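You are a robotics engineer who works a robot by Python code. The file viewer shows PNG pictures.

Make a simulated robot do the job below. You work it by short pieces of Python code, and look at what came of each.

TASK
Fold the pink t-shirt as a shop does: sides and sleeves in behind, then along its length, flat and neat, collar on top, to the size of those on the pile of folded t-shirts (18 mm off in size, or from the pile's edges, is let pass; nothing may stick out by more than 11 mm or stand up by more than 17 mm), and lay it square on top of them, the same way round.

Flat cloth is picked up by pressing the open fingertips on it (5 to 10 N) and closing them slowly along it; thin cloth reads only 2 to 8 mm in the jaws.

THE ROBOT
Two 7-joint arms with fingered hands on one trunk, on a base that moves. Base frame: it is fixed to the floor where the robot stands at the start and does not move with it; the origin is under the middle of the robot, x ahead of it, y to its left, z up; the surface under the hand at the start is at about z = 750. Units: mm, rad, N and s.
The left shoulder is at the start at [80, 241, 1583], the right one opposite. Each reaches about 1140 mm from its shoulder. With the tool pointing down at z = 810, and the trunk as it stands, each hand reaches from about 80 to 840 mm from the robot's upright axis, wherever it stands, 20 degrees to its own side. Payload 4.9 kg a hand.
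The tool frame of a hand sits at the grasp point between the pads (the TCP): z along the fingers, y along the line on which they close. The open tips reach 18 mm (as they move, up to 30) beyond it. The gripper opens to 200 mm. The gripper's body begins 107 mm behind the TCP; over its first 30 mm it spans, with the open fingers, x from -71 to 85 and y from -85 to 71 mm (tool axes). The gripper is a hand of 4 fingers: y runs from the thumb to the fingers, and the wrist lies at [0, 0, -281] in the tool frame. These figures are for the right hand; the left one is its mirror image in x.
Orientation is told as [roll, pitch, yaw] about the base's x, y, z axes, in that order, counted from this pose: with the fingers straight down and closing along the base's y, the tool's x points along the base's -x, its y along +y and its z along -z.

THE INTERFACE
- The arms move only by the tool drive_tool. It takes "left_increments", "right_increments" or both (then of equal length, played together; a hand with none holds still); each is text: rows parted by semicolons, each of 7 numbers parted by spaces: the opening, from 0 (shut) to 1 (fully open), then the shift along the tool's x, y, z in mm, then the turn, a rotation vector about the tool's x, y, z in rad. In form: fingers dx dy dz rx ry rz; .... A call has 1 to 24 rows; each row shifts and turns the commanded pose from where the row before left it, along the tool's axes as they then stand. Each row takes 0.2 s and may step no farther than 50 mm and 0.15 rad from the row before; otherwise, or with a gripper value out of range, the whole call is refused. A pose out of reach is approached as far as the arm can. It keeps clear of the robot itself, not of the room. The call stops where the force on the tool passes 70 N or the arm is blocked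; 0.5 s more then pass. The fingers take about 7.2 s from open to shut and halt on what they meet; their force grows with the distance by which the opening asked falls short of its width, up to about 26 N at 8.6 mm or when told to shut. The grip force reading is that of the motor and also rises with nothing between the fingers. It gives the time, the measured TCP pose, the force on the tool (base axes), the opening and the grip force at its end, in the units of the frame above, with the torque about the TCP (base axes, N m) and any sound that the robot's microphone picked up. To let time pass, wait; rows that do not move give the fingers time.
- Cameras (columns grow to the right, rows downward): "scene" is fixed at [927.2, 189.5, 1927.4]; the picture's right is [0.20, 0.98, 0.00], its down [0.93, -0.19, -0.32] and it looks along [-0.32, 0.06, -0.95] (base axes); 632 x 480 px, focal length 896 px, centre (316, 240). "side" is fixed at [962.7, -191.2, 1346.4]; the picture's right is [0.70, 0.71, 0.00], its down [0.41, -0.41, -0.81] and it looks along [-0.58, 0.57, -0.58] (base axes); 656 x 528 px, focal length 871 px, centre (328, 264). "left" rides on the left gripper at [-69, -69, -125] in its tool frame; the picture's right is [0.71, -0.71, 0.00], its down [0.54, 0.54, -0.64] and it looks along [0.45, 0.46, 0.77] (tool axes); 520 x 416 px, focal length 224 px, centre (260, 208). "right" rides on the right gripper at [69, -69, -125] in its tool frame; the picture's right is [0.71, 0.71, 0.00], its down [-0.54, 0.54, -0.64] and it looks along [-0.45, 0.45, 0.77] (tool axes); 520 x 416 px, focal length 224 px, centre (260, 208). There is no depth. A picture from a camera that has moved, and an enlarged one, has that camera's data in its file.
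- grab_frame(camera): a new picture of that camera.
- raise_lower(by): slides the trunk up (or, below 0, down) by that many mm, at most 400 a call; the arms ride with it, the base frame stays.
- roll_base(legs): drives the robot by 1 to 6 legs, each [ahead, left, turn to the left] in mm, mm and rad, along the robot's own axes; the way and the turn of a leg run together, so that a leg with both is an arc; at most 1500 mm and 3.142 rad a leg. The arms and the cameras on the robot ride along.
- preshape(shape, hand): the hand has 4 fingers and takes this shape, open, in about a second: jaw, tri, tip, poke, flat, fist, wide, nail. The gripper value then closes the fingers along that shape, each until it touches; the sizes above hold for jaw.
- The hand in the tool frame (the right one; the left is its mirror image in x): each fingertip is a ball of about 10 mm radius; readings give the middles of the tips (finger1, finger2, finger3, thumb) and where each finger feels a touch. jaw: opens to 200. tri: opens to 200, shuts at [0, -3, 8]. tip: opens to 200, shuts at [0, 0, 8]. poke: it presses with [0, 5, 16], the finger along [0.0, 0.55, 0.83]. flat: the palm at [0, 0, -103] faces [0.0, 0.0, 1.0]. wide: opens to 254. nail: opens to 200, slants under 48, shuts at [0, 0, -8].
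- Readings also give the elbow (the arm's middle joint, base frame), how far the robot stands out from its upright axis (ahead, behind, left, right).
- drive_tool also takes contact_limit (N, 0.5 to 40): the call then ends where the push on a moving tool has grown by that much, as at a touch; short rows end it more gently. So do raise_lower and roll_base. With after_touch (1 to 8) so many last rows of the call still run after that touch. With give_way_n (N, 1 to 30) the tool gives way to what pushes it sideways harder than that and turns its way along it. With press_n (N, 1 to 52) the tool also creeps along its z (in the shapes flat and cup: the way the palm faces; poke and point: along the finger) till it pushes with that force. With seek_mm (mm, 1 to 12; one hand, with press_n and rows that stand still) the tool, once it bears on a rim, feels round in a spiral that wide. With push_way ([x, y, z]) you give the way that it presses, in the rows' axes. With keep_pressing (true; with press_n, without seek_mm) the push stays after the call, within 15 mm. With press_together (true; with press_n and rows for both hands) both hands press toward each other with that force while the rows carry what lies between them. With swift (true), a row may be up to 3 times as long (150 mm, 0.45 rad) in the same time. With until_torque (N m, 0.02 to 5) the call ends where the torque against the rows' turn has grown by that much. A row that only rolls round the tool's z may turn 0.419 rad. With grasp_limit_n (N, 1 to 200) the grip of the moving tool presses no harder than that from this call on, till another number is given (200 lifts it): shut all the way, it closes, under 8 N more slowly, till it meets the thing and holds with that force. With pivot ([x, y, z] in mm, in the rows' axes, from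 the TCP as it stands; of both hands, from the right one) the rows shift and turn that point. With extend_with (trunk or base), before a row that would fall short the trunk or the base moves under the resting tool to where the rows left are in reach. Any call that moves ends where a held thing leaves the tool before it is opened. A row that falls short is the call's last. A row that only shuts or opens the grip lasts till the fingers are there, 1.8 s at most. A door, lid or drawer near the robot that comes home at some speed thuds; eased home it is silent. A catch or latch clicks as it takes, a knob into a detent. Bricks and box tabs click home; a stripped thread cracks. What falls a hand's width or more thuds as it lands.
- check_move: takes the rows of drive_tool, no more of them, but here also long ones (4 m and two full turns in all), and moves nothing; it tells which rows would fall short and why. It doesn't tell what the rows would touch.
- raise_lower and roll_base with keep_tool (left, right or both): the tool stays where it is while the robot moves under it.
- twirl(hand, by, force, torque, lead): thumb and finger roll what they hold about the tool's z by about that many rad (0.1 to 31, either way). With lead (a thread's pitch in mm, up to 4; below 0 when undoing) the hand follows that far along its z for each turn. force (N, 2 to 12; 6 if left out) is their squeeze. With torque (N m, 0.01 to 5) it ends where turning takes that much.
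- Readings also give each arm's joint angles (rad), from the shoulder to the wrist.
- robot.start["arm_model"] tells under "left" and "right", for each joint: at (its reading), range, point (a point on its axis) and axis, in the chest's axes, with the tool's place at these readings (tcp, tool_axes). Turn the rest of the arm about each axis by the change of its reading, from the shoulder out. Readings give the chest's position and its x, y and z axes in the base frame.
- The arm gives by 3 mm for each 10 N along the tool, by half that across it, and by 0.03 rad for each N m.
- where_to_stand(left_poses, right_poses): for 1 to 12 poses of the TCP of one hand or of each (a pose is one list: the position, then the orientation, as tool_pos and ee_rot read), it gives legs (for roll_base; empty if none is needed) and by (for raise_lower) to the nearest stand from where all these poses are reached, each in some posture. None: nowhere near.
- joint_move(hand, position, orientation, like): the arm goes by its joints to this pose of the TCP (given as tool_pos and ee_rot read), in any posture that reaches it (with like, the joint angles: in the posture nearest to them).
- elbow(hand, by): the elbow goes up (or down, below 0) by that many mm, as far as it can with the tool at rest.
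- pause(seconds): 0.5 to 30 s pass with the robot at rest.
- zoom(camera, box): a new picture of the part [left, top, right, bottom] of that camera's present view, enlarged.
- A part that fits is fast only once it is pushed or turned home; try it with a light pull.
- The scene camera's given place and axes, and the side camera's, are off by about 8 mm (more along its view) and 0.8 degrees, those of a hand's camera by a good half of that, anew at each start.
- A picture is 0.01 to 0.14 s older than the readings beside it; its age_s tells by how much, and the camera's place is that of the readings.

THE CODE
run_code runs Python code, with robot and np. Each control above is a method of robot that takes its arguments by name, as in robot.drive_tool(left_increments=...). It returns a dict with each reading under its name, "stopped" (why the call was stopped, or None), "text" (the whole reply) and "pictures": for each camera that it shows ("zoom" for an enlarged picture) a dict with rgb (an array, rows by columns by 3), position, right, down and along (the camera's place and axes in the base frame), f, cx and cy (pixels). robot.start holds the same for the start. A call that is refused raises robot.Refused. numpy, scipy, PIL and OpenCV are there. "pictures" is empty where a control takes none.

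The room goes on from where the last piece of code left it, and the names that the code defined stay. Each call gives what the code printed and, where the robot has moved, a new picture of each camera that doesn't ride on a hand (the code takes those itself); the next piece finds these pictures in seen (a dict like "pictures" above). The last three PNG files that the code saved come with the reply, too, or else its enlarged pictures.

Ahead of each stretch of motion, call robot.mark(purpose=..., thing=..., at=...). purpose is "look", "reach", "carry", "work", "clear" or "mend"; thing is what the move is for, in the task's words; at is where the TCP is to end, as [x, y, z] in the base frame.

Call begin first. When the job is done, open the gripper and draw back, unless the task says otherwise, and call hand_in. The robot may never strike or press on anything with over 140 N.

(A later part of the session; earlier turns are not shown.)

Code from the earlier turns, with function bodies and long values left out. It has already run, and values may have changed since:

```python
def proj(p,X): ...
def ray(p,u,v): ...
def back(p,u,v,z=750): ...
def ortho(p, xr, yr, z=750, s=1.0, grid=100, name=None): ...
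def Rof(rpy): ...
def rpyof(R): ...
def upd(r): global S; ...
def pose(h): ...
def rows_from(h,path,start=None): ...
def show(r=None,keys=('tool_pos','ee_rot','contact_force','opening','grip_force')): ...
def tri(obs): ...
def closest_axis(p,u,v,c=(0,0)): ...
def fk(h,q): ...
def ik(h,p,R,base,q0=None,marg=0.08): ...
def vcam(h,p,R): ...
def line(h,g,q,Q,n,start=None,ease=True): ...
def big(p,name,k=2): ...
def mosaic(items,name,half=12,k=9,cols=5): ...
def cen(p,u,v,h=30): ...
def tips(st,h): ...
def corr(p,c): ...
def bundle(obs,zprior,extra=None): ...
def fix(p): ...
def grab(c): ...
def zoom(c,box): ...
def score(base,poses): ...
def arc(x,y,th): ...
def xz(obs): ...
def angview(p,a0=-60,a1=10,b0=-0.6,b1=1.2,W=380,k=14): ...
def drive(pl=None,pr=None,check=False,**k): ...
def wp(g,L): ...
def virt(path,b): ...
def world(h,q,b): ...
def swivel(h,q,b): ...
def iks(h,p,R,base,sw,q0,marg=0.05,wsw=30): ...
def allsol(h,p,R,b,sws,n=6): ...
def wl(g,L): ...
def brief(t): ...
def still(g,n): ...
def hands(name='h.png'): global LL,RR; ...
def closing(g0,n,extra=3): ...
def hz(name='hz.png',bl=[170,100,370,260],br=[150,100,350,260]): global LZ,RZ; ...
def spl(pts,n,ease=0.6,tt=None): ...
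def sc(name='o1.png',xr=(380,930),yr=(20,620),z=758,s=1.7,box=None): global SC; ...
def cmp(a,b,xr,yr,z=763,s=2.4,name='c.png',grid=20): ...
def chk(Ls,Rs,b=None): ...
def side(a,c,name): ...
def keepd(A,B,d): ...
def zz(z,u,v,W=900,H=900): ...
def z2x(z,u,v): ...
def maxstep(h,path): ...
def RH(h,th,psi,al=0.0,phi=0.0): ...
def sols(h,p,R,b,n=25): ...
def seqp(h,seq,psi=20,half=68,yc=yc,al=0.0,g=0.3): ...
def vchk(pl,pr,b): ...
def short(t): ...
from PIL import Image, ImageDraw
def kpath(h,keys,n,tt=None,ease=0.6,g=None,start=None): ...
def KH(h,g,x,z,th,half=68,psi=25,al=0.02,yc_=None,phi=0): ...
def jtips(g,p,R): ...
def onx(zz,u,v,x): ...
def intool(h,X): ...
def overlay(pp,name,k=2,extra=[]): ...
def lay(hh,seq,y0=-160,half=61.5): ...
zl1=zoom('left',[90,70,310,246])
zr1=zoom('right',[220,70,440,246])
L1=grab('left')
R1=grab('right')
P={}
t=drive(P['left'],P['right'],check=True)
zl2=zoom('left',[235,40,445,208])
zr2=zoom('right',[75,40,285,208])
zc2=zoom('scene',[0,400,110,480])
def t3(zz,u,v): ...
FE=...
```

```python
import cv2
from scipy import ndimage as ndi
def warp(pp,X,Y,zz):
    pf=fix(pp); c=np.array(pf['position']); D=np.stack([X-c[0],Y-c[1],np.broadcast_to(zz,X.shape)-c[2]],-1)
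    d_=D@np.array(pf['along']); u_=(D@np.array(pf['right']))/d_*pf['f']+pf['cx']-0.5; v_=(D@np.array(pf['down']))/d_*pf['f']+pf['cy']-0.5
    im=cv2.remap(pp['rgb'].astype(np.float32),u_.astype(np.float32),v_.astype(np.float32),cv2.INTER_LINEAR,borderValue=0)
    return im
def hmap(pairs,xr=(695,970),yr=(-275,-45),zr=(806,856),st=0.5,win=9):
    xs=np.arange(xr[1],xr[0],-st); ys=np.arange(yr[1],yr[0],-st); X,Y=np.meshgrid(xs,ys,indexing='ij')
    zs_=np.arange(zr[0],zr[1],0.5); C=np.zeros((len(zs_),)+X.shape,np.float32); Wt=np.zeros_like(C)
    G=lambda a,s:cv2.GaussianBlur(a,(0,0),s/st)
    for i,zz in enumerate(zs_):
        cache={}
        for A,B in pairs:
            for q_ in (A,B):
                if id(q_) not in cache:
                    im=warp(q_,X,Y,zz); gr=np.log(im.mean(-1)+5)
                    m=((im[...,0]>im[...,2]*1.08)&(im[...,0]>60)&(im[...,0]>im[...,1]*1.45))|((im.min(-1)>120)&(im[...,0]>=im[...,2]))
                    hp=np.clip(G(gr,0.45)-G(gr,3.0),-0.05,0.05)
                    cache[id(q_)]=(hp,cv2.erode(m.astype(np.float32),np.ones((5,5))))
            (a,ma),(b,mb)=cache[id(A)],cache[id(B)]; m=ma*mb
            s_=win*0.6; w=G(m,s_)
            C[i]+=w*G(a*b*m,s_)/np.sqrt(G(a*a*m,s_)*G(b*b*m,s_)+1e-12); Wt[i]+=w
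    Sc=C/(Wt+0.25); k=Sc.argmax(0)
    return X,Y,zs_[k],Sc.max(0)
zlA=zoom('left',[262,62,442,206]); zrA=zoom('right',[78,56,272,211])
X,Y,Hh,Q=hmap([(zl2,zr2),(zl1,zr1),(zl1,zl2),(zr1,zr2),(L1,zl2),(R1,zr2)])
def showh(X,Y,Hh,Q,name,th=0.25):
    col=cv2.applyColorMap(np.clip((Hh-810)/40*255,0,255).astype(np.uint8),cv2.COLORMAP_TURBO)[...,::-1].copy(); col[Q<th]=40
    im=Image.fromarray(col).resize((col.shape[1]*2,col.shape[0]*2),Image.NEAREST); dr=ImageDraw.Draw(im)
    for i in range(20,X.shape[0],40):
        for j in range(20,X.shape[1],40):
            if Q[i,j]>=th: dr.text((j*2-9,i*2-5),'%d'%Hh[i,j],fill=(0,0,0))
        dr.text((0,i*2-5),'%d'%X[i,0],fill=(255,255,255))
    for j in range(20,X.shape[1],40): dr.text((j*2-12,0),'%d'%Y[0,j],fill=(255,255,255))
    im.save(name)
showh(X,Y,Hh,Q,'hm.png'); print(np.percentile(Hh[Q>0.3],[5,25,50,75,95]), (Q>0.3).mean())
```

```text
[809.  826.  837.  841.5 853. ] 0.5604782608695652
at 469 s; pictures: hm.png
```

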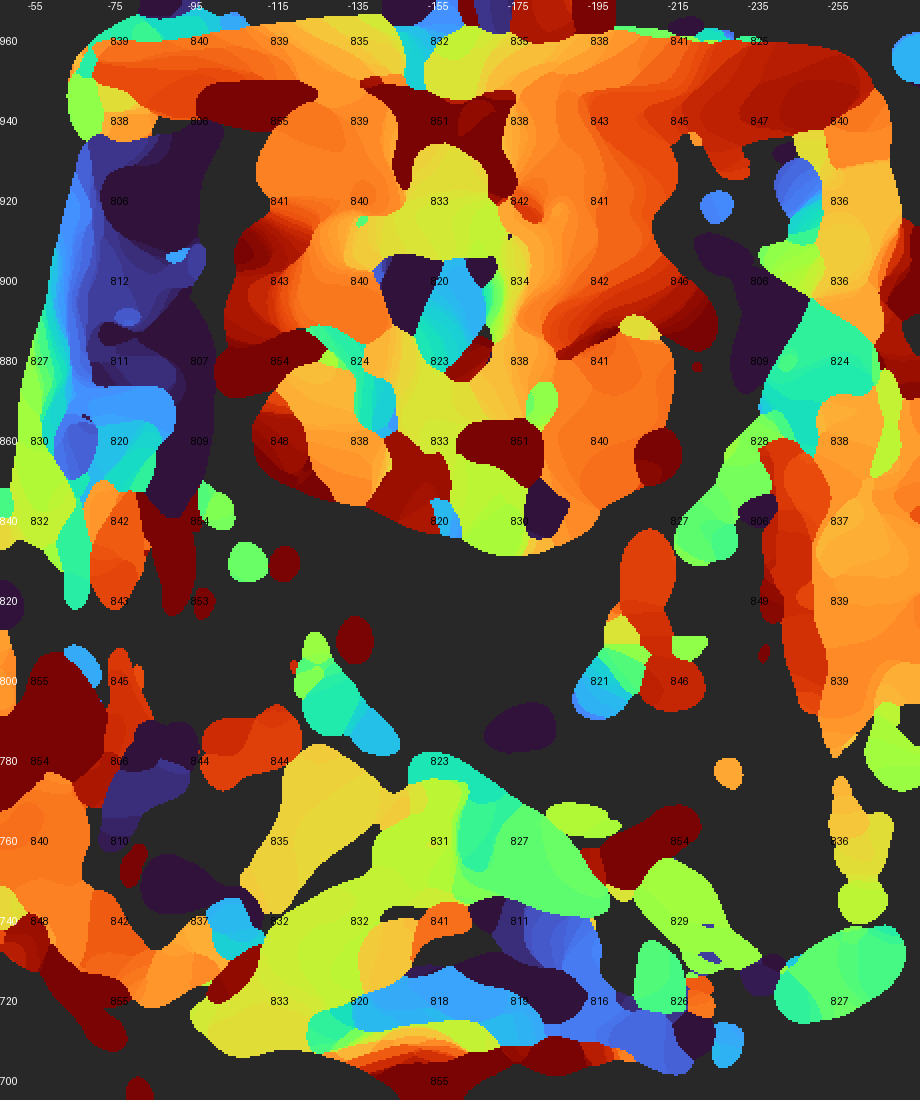

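```python
robot.mark(purpose='work',thing='folded pink t-shirt (pat the fold end flat)',at=[937,-160,838])
P={}
for hh in ('left','right'):
    kk=[KH(hh,g_,x,z,th,hf,ps,0.003,yc_=-161) for g_,x,z,th,hf,ps in [(0.24,830,945,76,82,10),(0.13,922,895,80,72,8),(0.12,931,862,80,71,8),(0.12,937,838,80,71,8)]]
    P[hh]=kpath(hh,kk,21,[0,0.33,0.58,0.76,1],ease=0.4,g=0.45)
    P[hh]+=[P[hh][-1]]*2
print(np.round(jtips(*P['right'][-1]),1).tolist())
t=drive(P['left'],P['right'],check=True); print(short(t), maxstep('left',P['left']))
if 'every row' in t:
    r=drive(P['left'],P['right']); show()
    hands('h.png')
```

```text
[[923.7, -246.3, 825.4], [922.8, -215.5, 829.6], [953.5, -215.4, 835.0], [954.3, -246.2, 830.8]]
every row is in reach [2.8411e+01 1.8000e-02]
t 473.7 stopped None base [15.8, -177.5, 0.014] chest [22.6, -175.9, 1263.3]
left tool_pos=[936.0, -89.9, 841.1] ee_rot=[-0.024, 0.222, 2.346] contact_force=[-1.8, 0.2, 4.8] opening=23.8 grip_force=0.0
right tool_pos=[935.9, -233.0, 840.6] ee_rot=[-0.024, -0.218, 0.799] contact_force=[-5.0, -1.1, 6.2] opening=25.1 grip_force=0.0
at 474 s; pictures: scene, side, h.png
```

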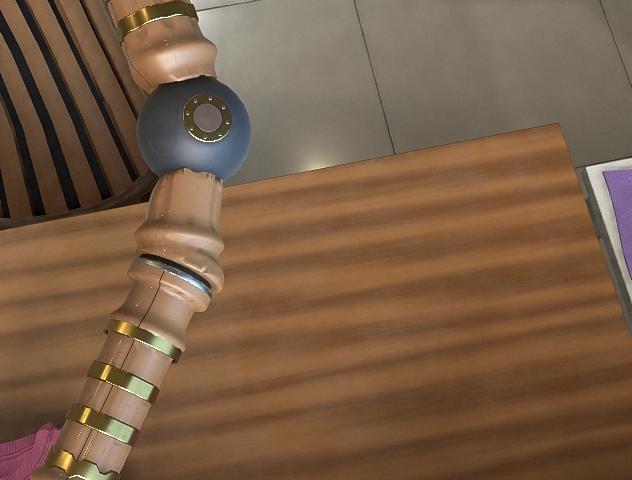

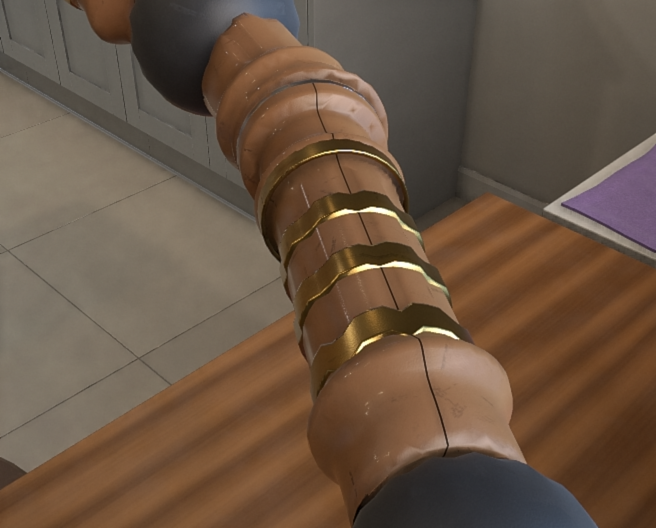

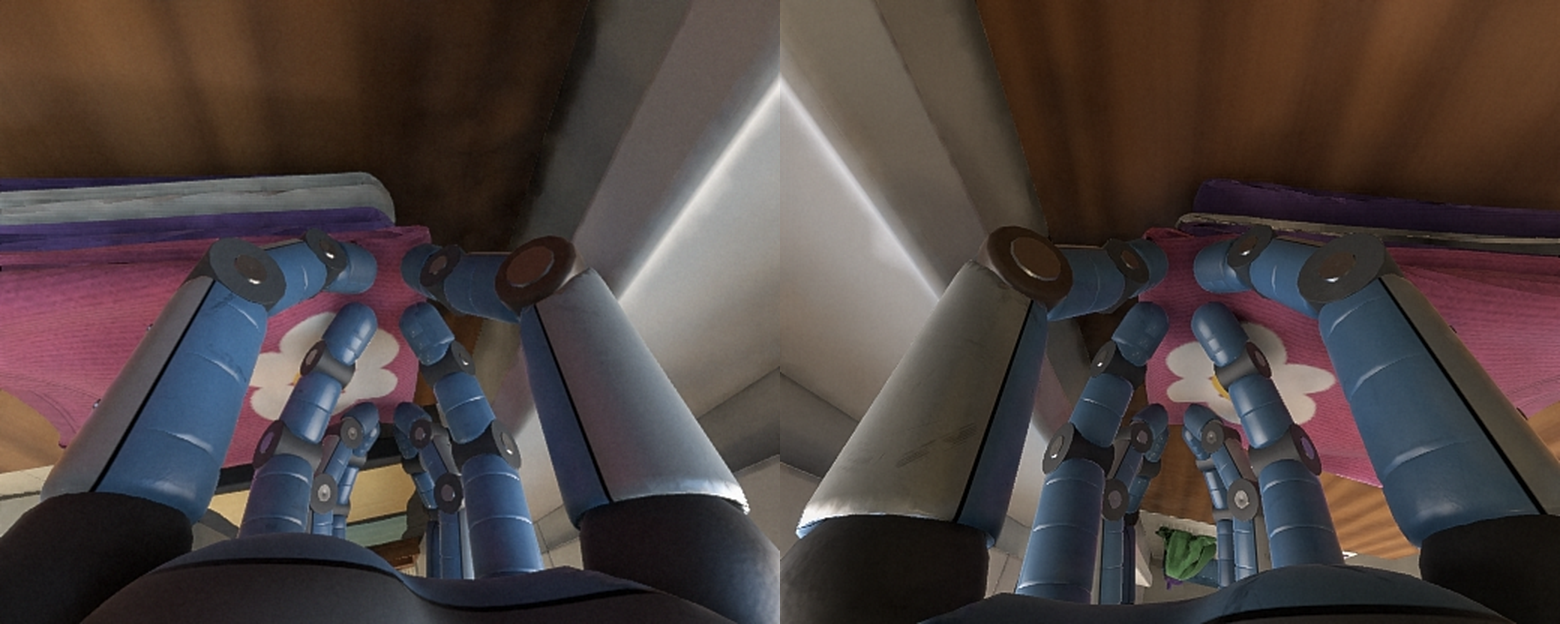

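```python
robot.mark(purpose='clear',thing='folded pink t-shirt (lift off the fold end)',at=[850,-161,905])
P={}
for hh in ('left','right'):
    kk=[KH(hh,g_,x,z,th,hf,ps,0.003,yc_=-161) for g_,x,z,th,hf,ps in [(0.12,937,868,80,71,8),(0.12,910,898,82,72,8),(0.12,850,905,86,73,8)]]
    P[hh]=kpath(hh,kk,9,[0,0.33,0.62,1],ease=0.5,g=0.12)
r=drive(P['left'],P['right']); show()
L3=grab('left');R3=grab('right')
zl3=zoom('left',[100,50,400,290]); zr3=zoom('right',[120,50,420,290])
big(zl3,'zl.png',3);big(zr3,'zr.png',3)
```

```text
t 476.7 stopped None base [15.8, -177.5, 0.014] chest [24.3, -176.1, 1263.1]
left tool_pos=[850.8, -88.0, 901.9] ee_rot=[0.049, 0.143, 2.358] contact_force=[-0.1, 0.1, -0.6] opening=23.8 grip_force=0.1
right tool_pos=[851.3, -234.3, 901.1] ee_rot=[0.051, -0.154, 0.787] contact_force=[-1.4, 0.0, -1.1] opening=23.9 grip_force=0.0
at 477 s; pictures: scene, side, zl.png, zr.png
```

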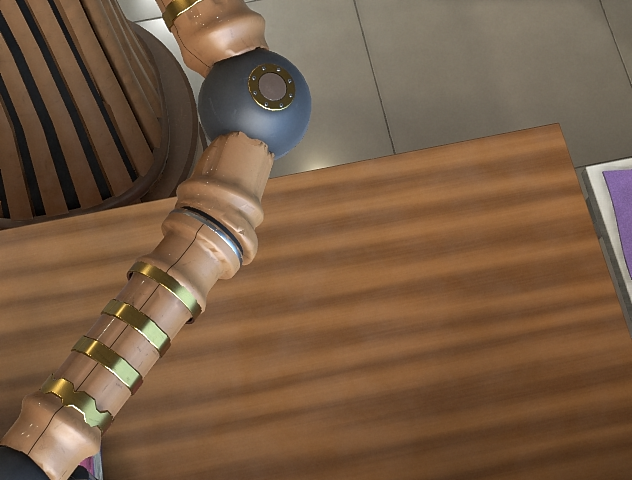

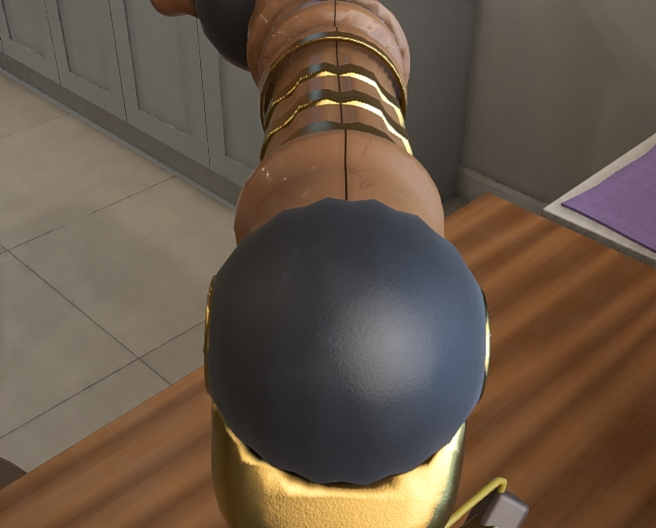

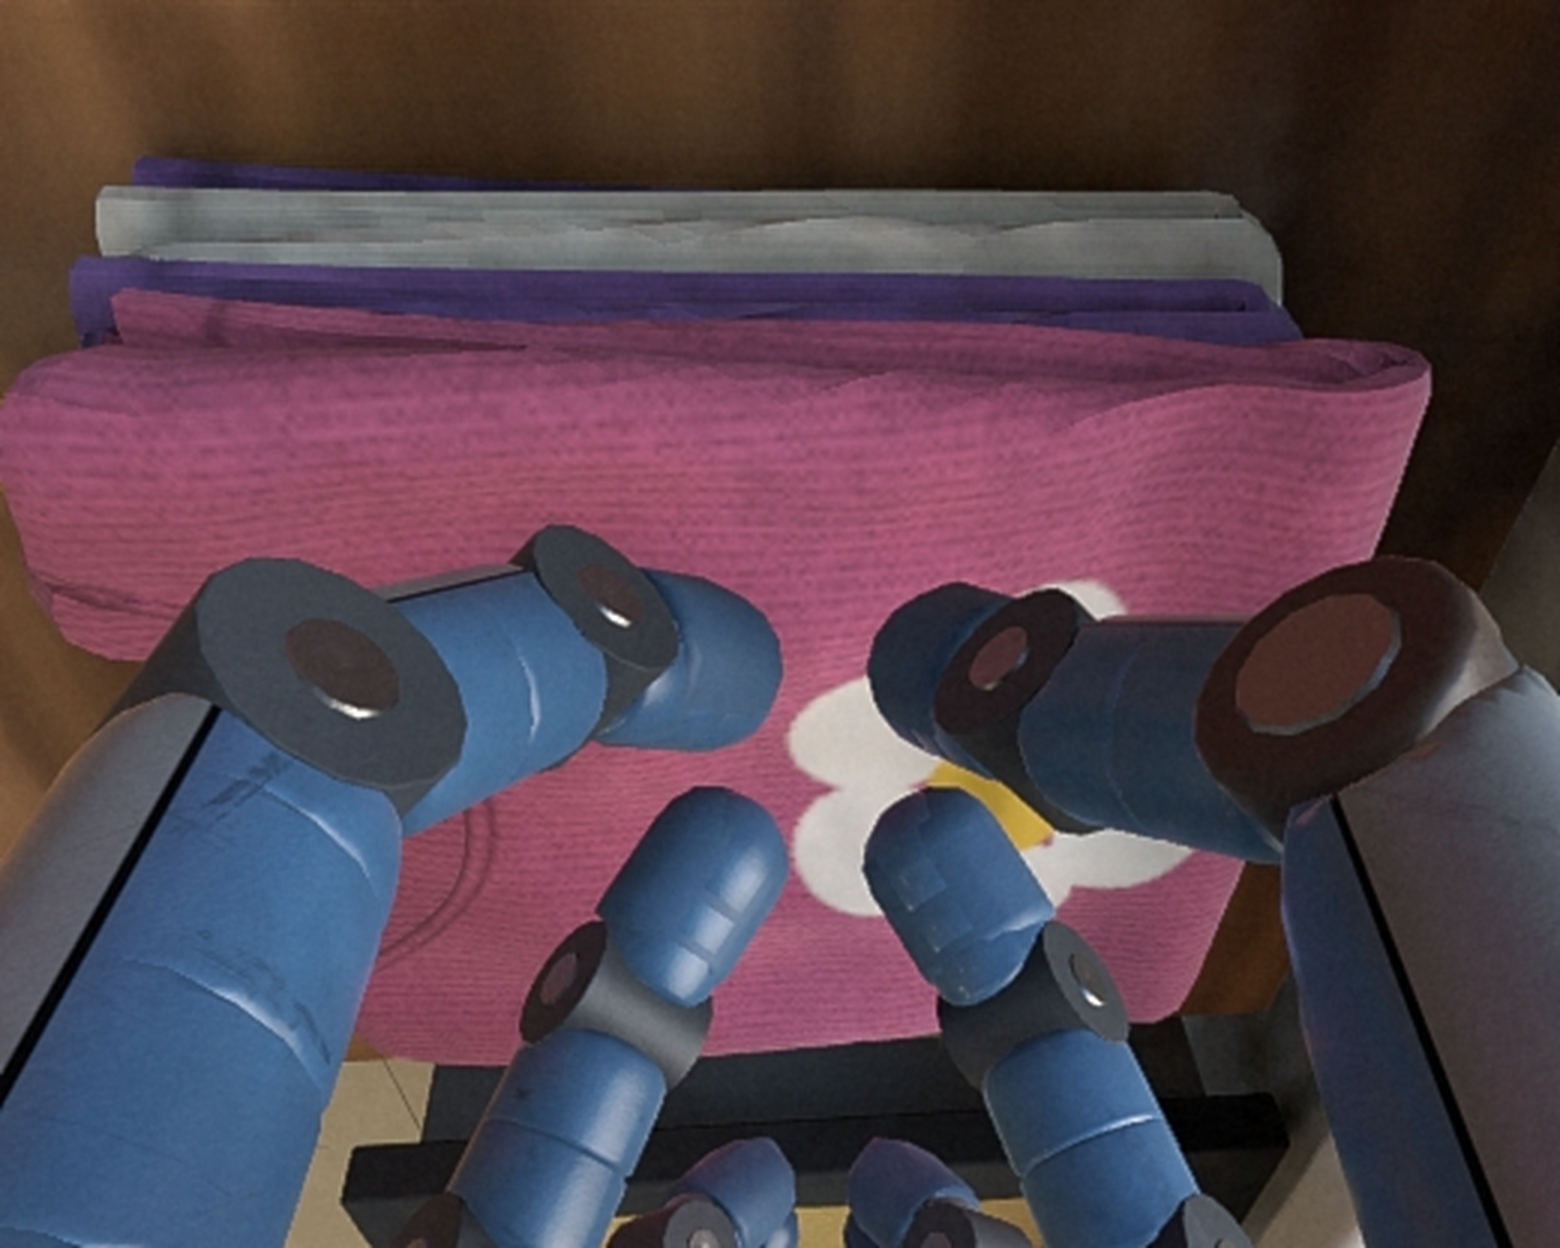

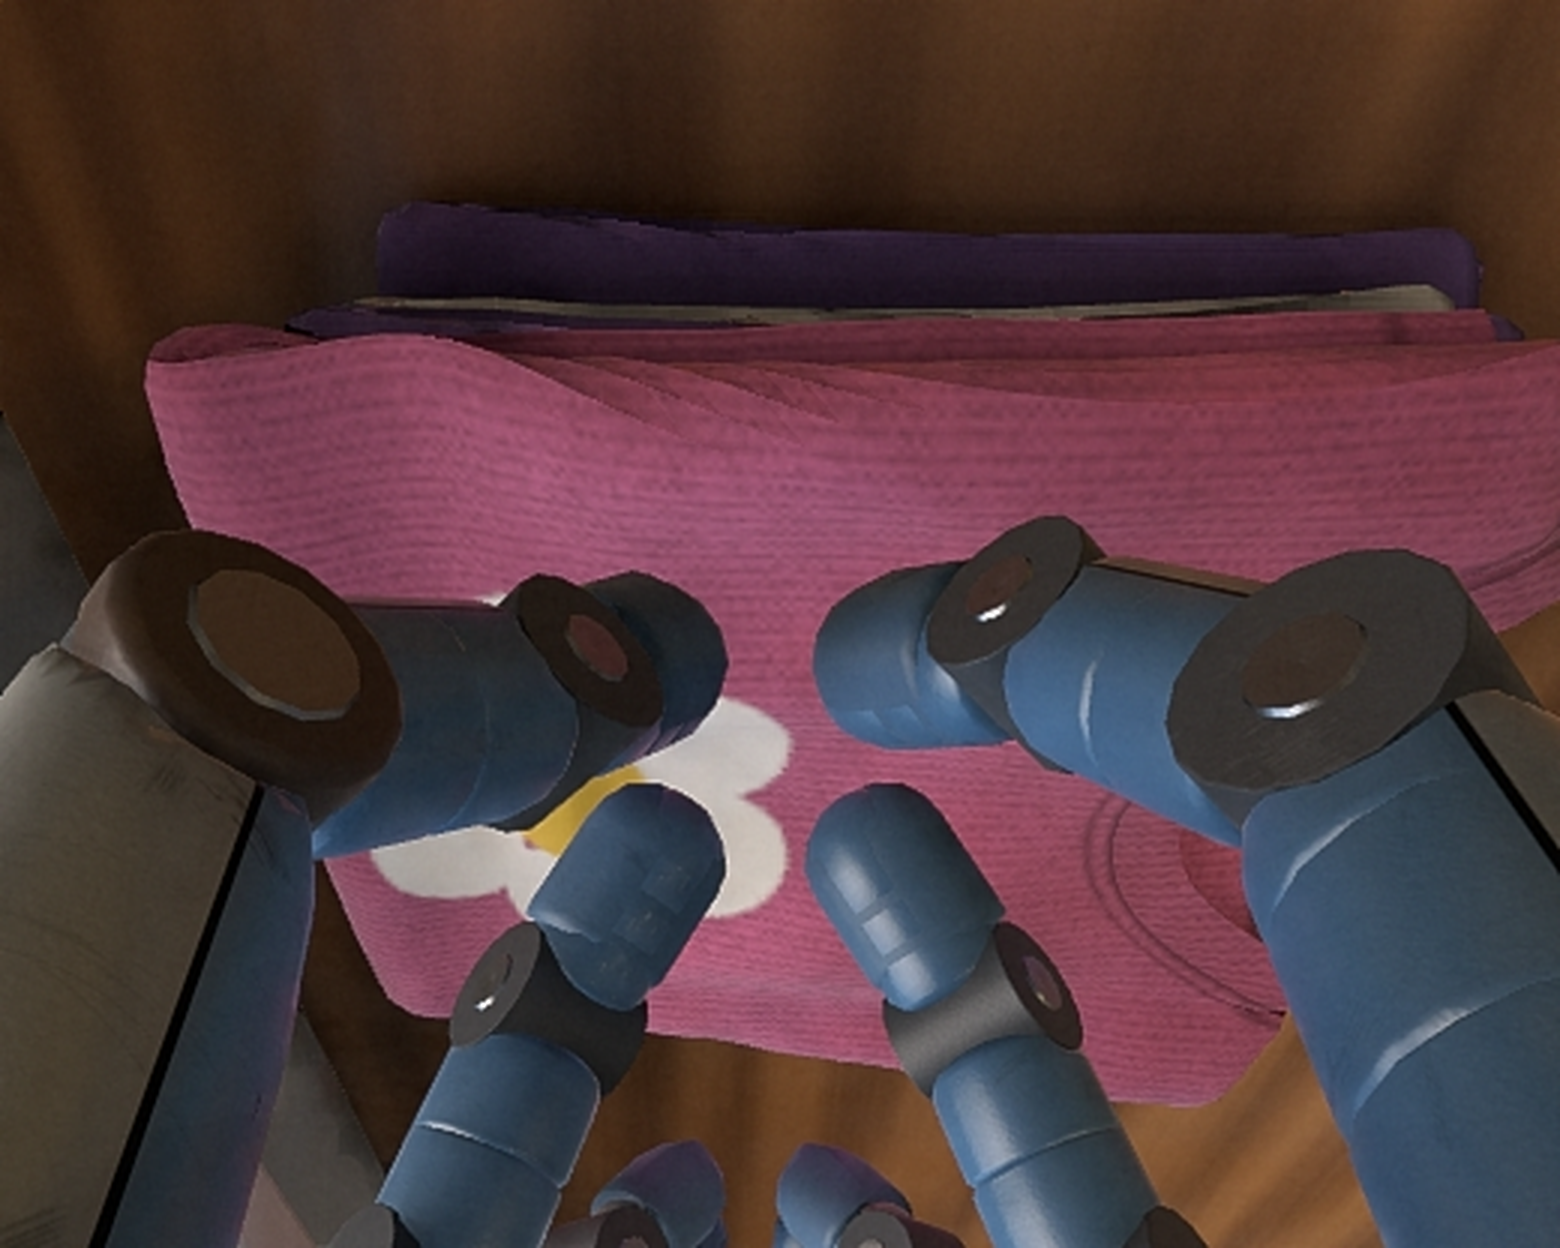

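```python
for k,L in {'L fold':[t3(zl3,1430,378),t3(zr3,390,997)],'R fold':[t3(zr3,146,368),t3(zl3,1182,1008)],'petal notch near':[t3(zl3,838,790),t3(zr3,742,792)]}.items():
    print(k, tri([z2x(*a) for a in L]))
def ony(zz,u,v,y):
    p_,uu,vv=z2x(zz,u*2/3,v*2/3); a=back(p_,uu,vv,0); c=np.array(p_['position']); dd=a-c; return np.round(c+dd*(y-c[1])/dd[1],1)
print('right side top seen from left cam, assuming y=-252')
for u,v in [(370,1045),(420,1062),(500,1066),(720,1056),(930,1038),(1140,1022)]: print(ony(zl3,u,v,-252))
print('left side top seen from right cam, assuming y=-68')
for u,v in [(1200,1103),(1120,1103),(890,1068),(660,1035),(440,1018)]: print(ony(zr3,u,v,-68))
print('right edge (lower tangent) from right cam at z=818', [np.round(back(*z2x(zr3,u*2/3,v*2/3),818),1)[:2].tolist() for u,v in [(1480,310),(1200,315),(900,322),(600,335),(200,327)]])
print('left edge from left cam at z=818', [np.round(back(*z2x(zl3,u*2/3,v*2/3),818),1)[:2].tolist() for u,v in [(120,290),(400,318),(700,320),(1000,325),(1300,340)]])
print('purple right edge z=800', [np.round(back(*z2x(zr3,u*2/3,v*2/3),797),1)[:2].tolist() for u,v in [(1500,318),(700,320),(330,308)]],'left',[np.round(back(*z2x(zl3,u*2/3,v*2/3),792),1)[:2].tolist() for u,v in [(80,258),(700,270),(1250,282)]])
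```

```text
L fold (array([957.6, -67.6, 832.2]), [0.5, 0.5])
R fold (array([ 956.7, -255.1,  834.8]), [0.0, 0.0])
petal notch near (array([ 858. , -160.7,  832.7]), [0.7, 0.7])
right side top seen from left cam, assuming y=-252
[ 728.6 -252.   833.9]
[ 743.2 -252.   840.2]
[ 765.1 -252.   842.9]
[ 824.8 -252.   843.7]
[ 882.9 -252.   841.8]
[ 942.4 -252.   840.5]
left side top seen from right cam, assuming y=-68
[735.3 -68.  848.6]
[756.4 -68.  850.2]
[816.9 -68.  844.5]
[880.1 -68.  839.1]
[942.  -68.  838.5]
right edge (lower tangent) from right cam at z=818 [[744.8, -264.6], [787.2, -262.3], [834.7, -259.4], [884.7, -255.3], [954.5, -254.1]]
left edge from left cam at z=818 [[742.8, -53.3], [785.3, -59.0], [834.4, -60.6], [885.5, -62.9], [939.3, -67.1]]
purple right edge z=800 [[729.4, -254.2], [869.8, -248.8], [939.6, -248.5]] left [[725.1, -58.3], [834.0, -63.1], [938.8, -67.9]]
at 477 s; pictures: none, as the robot has not moved
```

```python
robot.mark(purpose='work',thing='folded pink t-shirt (pat the shoulders flat)',at=[775,-160,841])
P={}
for hh,x0,hf in (('left',760,74),('right',790,73)):
    kk=[KH(hh,0.12,x,z,th,hf_,8,0.003,yc_=-160) for x,z,th,hf_ in [(x0+15,895,87,hf+1.5),(x0,868,88,hf+1.5),(x0,839,88,hf)]]
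    P[hh]=kpath(hh,kk,12,[0,0.38,0.62,1],ease=0.5,g=0.12)
    P[hh]+=[P[hh][-1]]*3
    print(np.round(jtips(*P[hh][-1]),1).tolist())
t=drive(P['left'],P['right'],check=True); print(short(t), maxstep('left',P['left']))
if 'every row' in t:
    r=drive(P['left'],P['right']); show()
    hands('h.png')
```

```text
[[775.6, -102.5, 833.8], [744.5, -102.6, 832.7], [744.5, -71.8, 828.4], [775.6, -71.7, 829.5]]
[[775.1, -247.3, 828.4], [774.8, -216.5, 832.7], [805.9, -216.4, 833.8], [806.2, -247.2, 829.5]]
every row is in reach [1.8259e+01 8.0000e-03]
t 479.7 stopped None base [15.8, -177.5, 0.014] chest [22.6, -175.8, 1263.8]
left tool_pos=[759.5, -85.3, 840.6] ee_rot=[0.065, 0.129, 2.365] contact_force=[-1.5, 0.4, 4.4] opening=24.5 grip_force=0.1
right tool_pos=[789.7, -233.3, 840.7] ee_rot=[0.072, -0.12, 0.791] contact_force=[-2.3, -0.1, 1.8] opening=25.1 grip_force=0.0
at 480 s; pictures: scene, side, h.png
```

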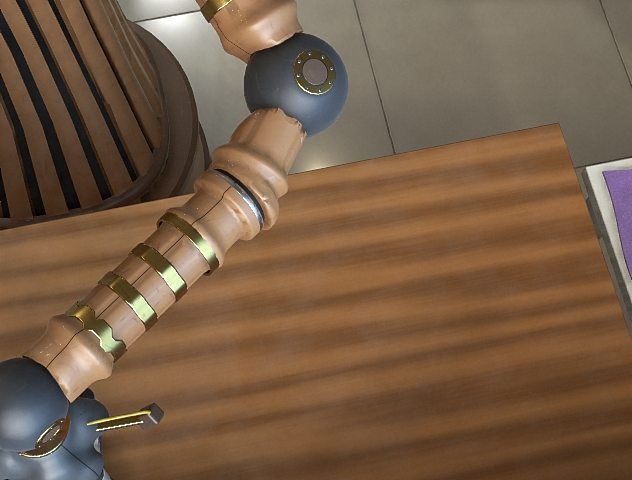

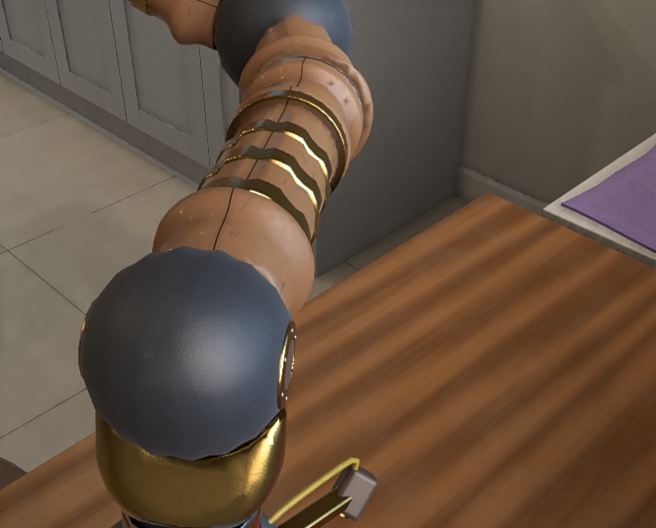

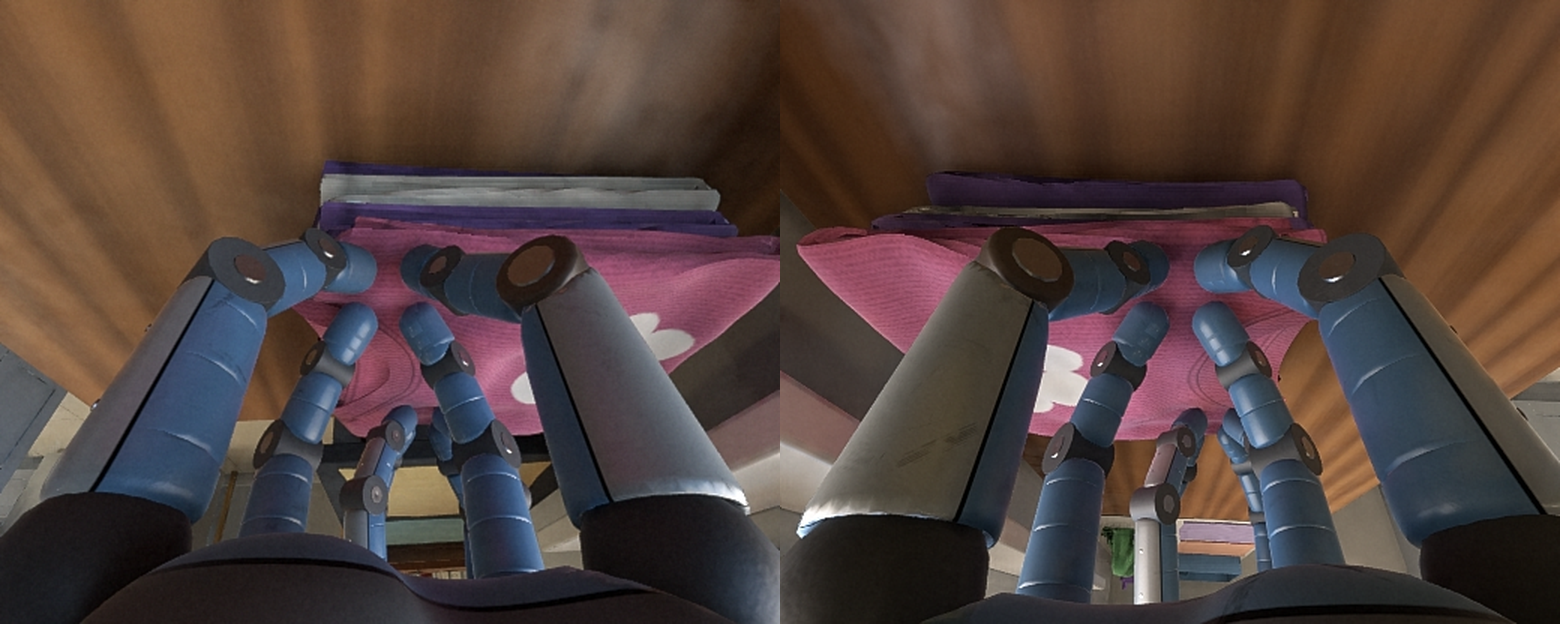

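```python
robot.mark(purpose='clear',thing='folded pink t-shirt (draw back and check it from the side)',at=[618,-160,842])
P={}
for hh,x0 in (('left',759),('right',788)):
    kk=[KH(hh,g_,x,z,th,hf_,ps,0.003,yc_=-160) for g_,x,z,th,hf_,ps in [(0.14,x0-2,880,84,75,8),(0.28,685,905,50,80,10),(0.42,630,878,20,84,10),(0.46,618,842,6,85,10)]]
    P[hh]=kpath(hh,kk,20,[0,0.15,0.48,0.79,1],ease=0.4,g=0.12)
t=drive(P['left'],P['right'],check=True); print(short(t), maxstep('left',P['left']))
if 'every row' in t:
    r=drive(P['left'],P['right']); show()
    hands('h.png')
```

```text
every row is in reach [16.751  0.107]
t 484.2 stopped None base [15.8, -177.5, 0.014] chest [20.0, -175.9, 1263.0]
left tool_pos=[617.9, -75.6, 841.2] ee_rot=[-1.412, 0.805, 1.506] contact_force=[3.0, -1.9, 0.2] opening=90.8 grip_force=0.0
right tool_pos=[617.5, -245.4, 841.2] ee_rot=[-1.424, -0.799, 1.646] contact_force=[-4.5, 1.4, -0.3] opening=91.8 grip_force=0.0
at 484 s; pictures: scene, side, h.png
```

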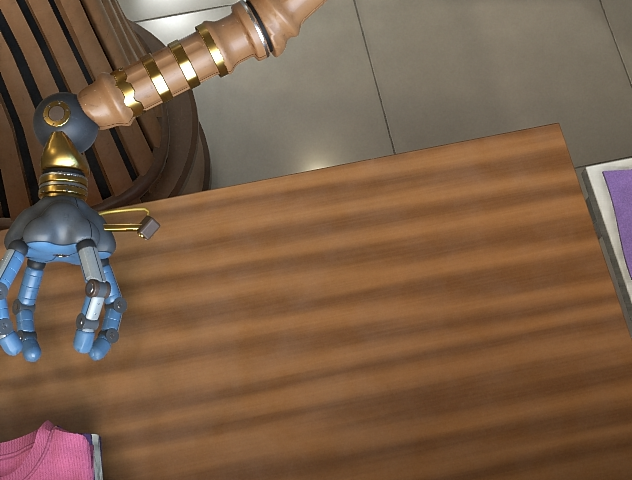

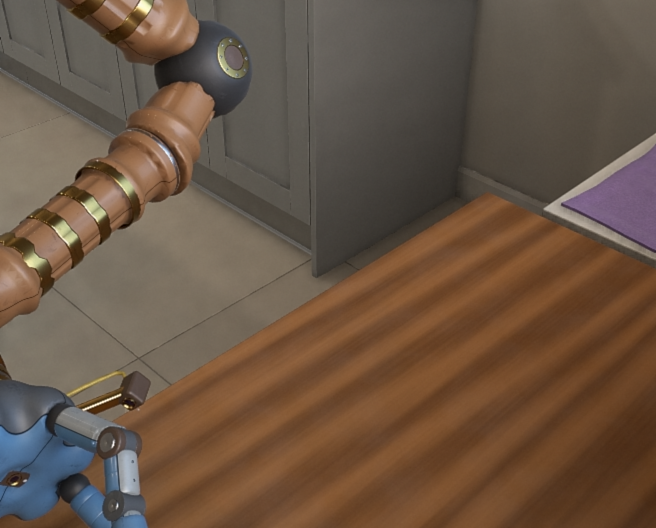

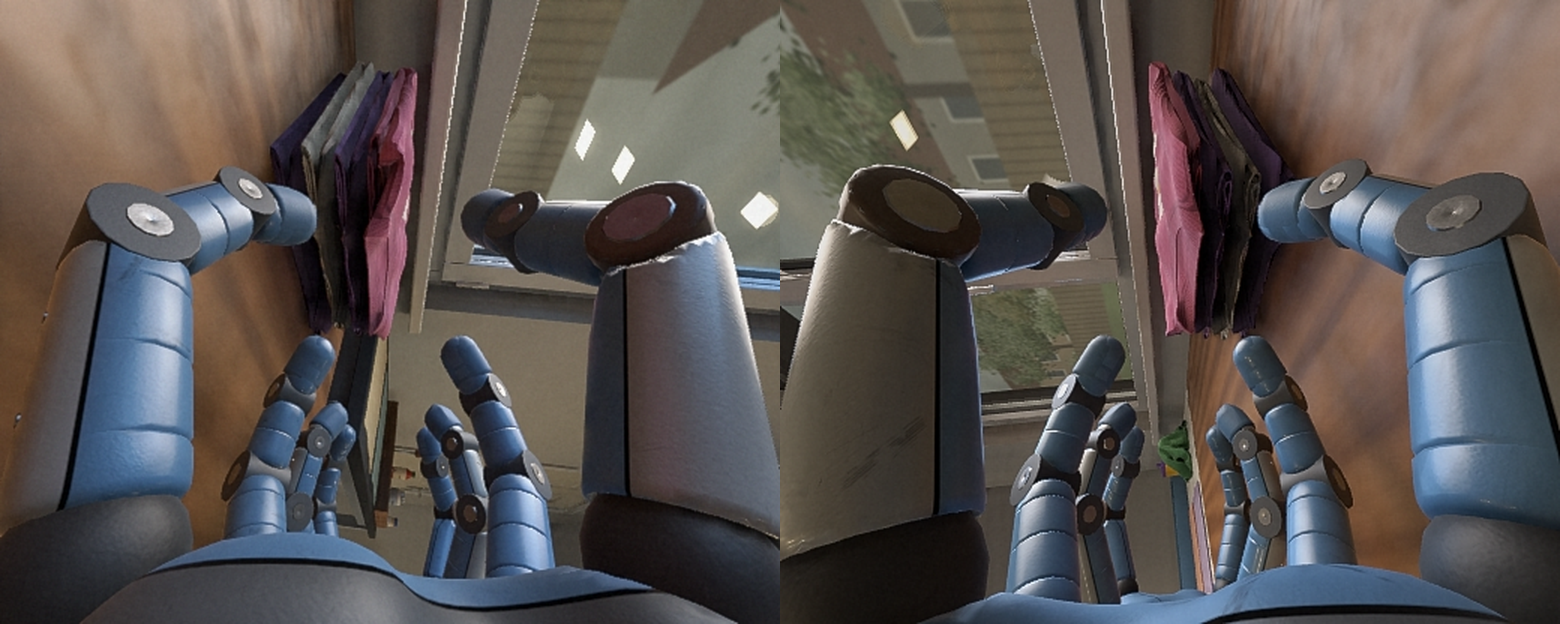

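```python
zl=robot.zoom(camera='left',box=[150,20,330,250])
zr=robot.zoom(camera='right',box=[200,20,380,250])
zs=robot.grab_frame(camera='scene')
print(zl['text'][:600])
```

```text
1.81 times; it has an f, cx and cy of its own
at 484 s; pictures: 823_zoom.png, 824_zoom.png
```

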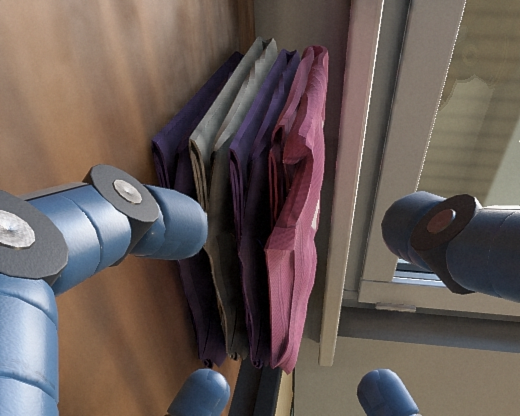

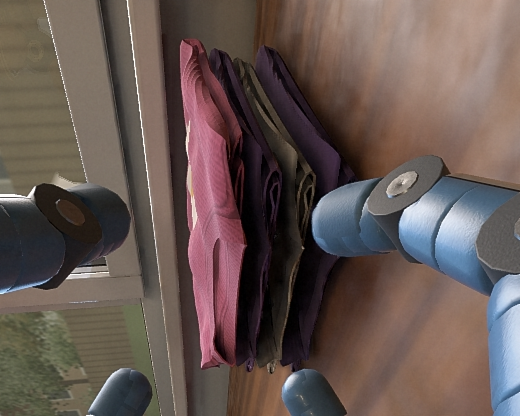

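```python
zl=zoom('left',[170,30,310,240]); zr=zoom('right',[225,25,365,235])
I=Image.new('RGB',(2080,832))
I.paste(Image.fromarray(zl['rgb']).resize((1040,832),Image.LANCZOS),(0,0));I.paste(Image.fromarray(zr['rgb']).resize((1040,832),Image.LANCZOS),(1040,0));I.save('a.png')
sc=grab('scene'); sd=grab('side')
for p in (sc,sd):
    print(proj(fix(p),[[706,-58,835],[706,-257,835],[955,-58,835],[955,-257,835]])[0].round())
big(sc,'sc.png');big(sd,'sd.png')
print(zl['rgb'].shape, zl['position'], zr['position'])
```

```text
[[ 83. 412.]
 [-83. 446.]
 [110. 633.]
 [-70. 672.]]
[[ 181.  688.]
 [-160.  980.]
 [ 528. 1085.]
 [ 152. 1704.]]
(416, 520, 3) [512.1  43.2 853.1] [ 512.5 -364.   852.2]
at 484 s; pictures: sc.png, sd.png
```

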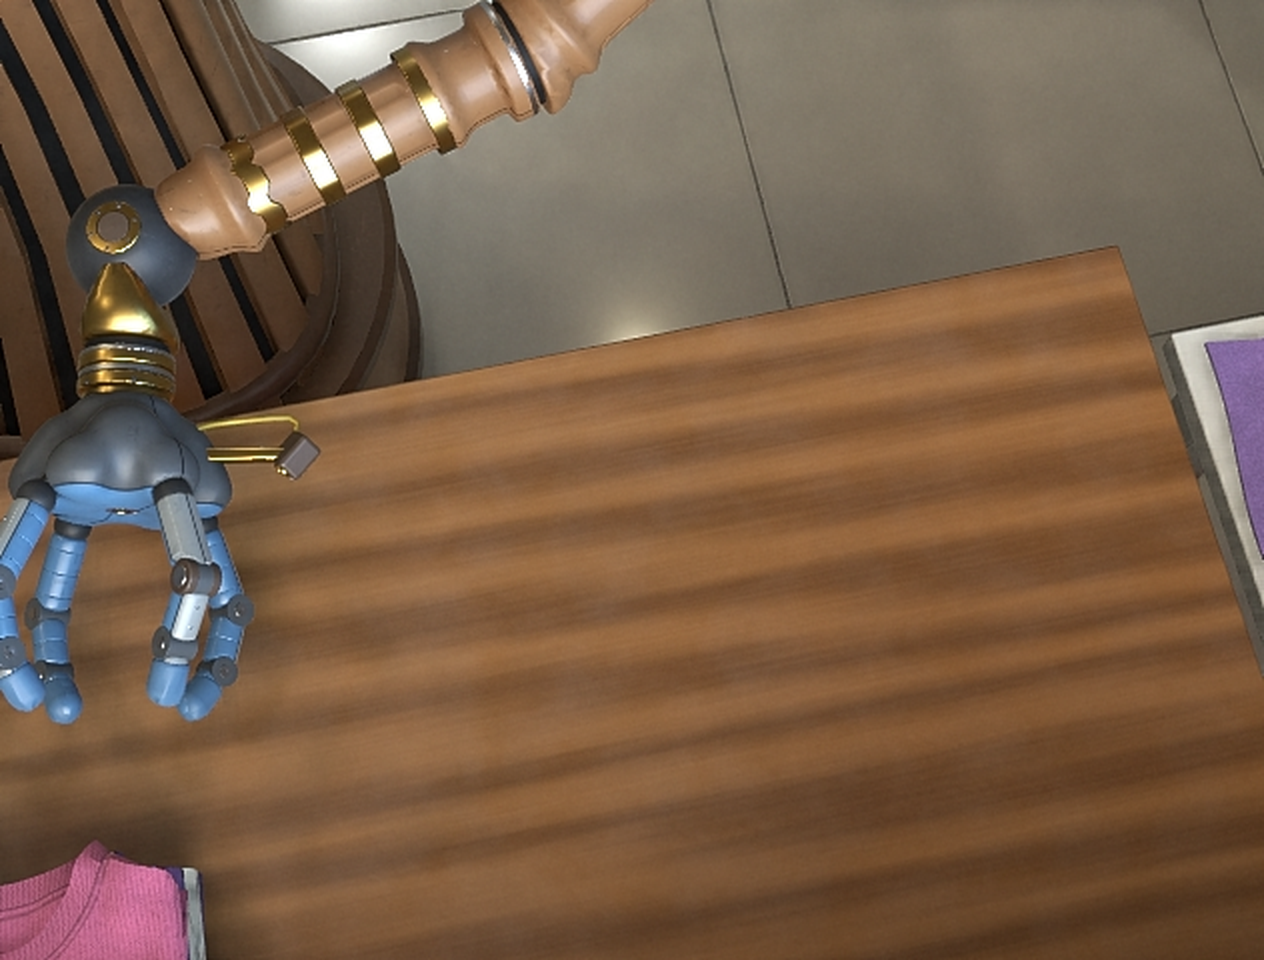

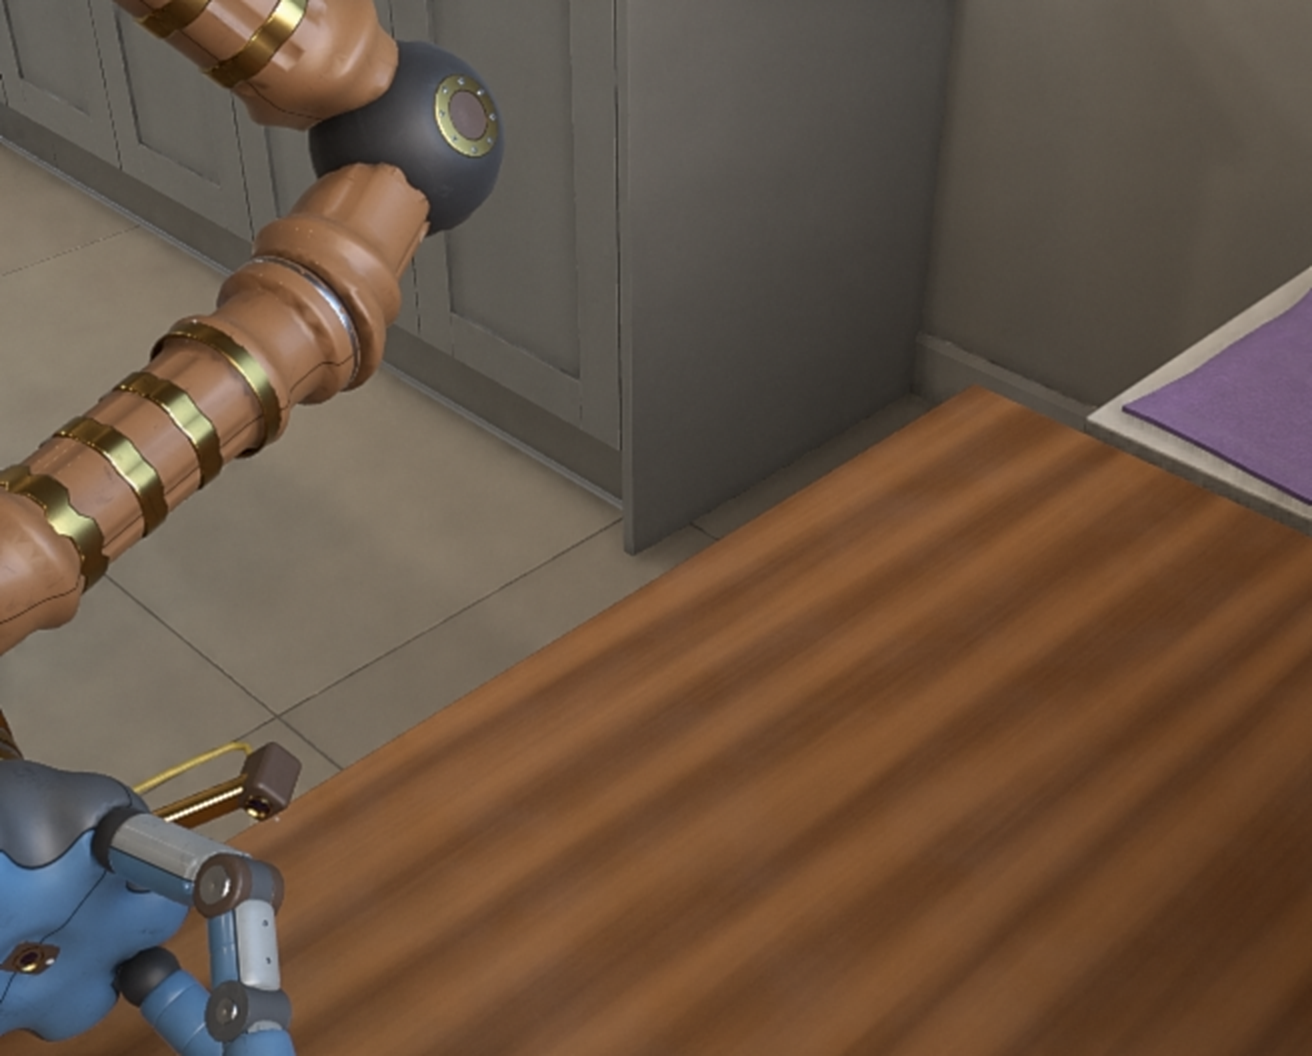

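```python
def vcam(cam,target,f,W=1400,H=600,boxes=None):
    # upright virtual view made from several enlarged pictures
    p0=grab(cam); p0['cam']=cam
    pf=fix(p0)
    C=np.array(pf['position'],float)
    a=np.array(target,float)-C; a[2]=0; a/=np.linalg.norm(a)
    dn=np.array([0,0,-1.]); rt=np.cross(dn,a)
    cy=H*0.25
    uu,vv=np.meshgrid(np.arange(W),np.arange(H))
    D=a[None,None]+((uu-W/2)/f)[...,None]*rt+((vv-cy)/f)[...,None]*dn
    out=np.zeros((H,W,3),np.uint8)
    import cv2
    for p in [p0]+[zoom(cam,b) for b in boxes]:
        q=fix(p)
        zc=D@np.array(q['along']); mx=(q['cx']+q['f']*(D@np.array(q['right']))/zc).astype(np.float32); my=(q['cy']+q['f']*(D@np.array(q['down']))/zc).astype(np.float32)
        im=cv2.remap(q['rgb'],mx,my,cv2.INTER_CUBIC)
        m=(mx>1)&(my>1)&(mx<q['rgb'].shape[1]-2)&(my<q['rgb'].shape[0]-2)&(zc>0)
        out[m]=im[m]
    return dict(rgb=out,position=C,right=rt,down=dn,along=a,f=f,cx=W/2,cy=cy)
VL=vcam('left',[790,-140,830],1500,boxes=[[215,35,315,115],[215,100,315,180],[215,165,315,245]])
VR=vcam('right',[790,-180,830],1500,boxes=[[215,25,315,105],[215,90,315,170],[215,155,315,235]])
Image.fromarray(VL['rgb']).save('vl.png');Image.fromarray(VR['rgb']).save('vr.png')
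print(VL['position'],VR['position'])
```

```text
[512.46841072  44.0986163  853.82562369] [ 515.62453534 -361.49499887  856.37394599]
at 484 s; pictures: vl.png, vr.png
```

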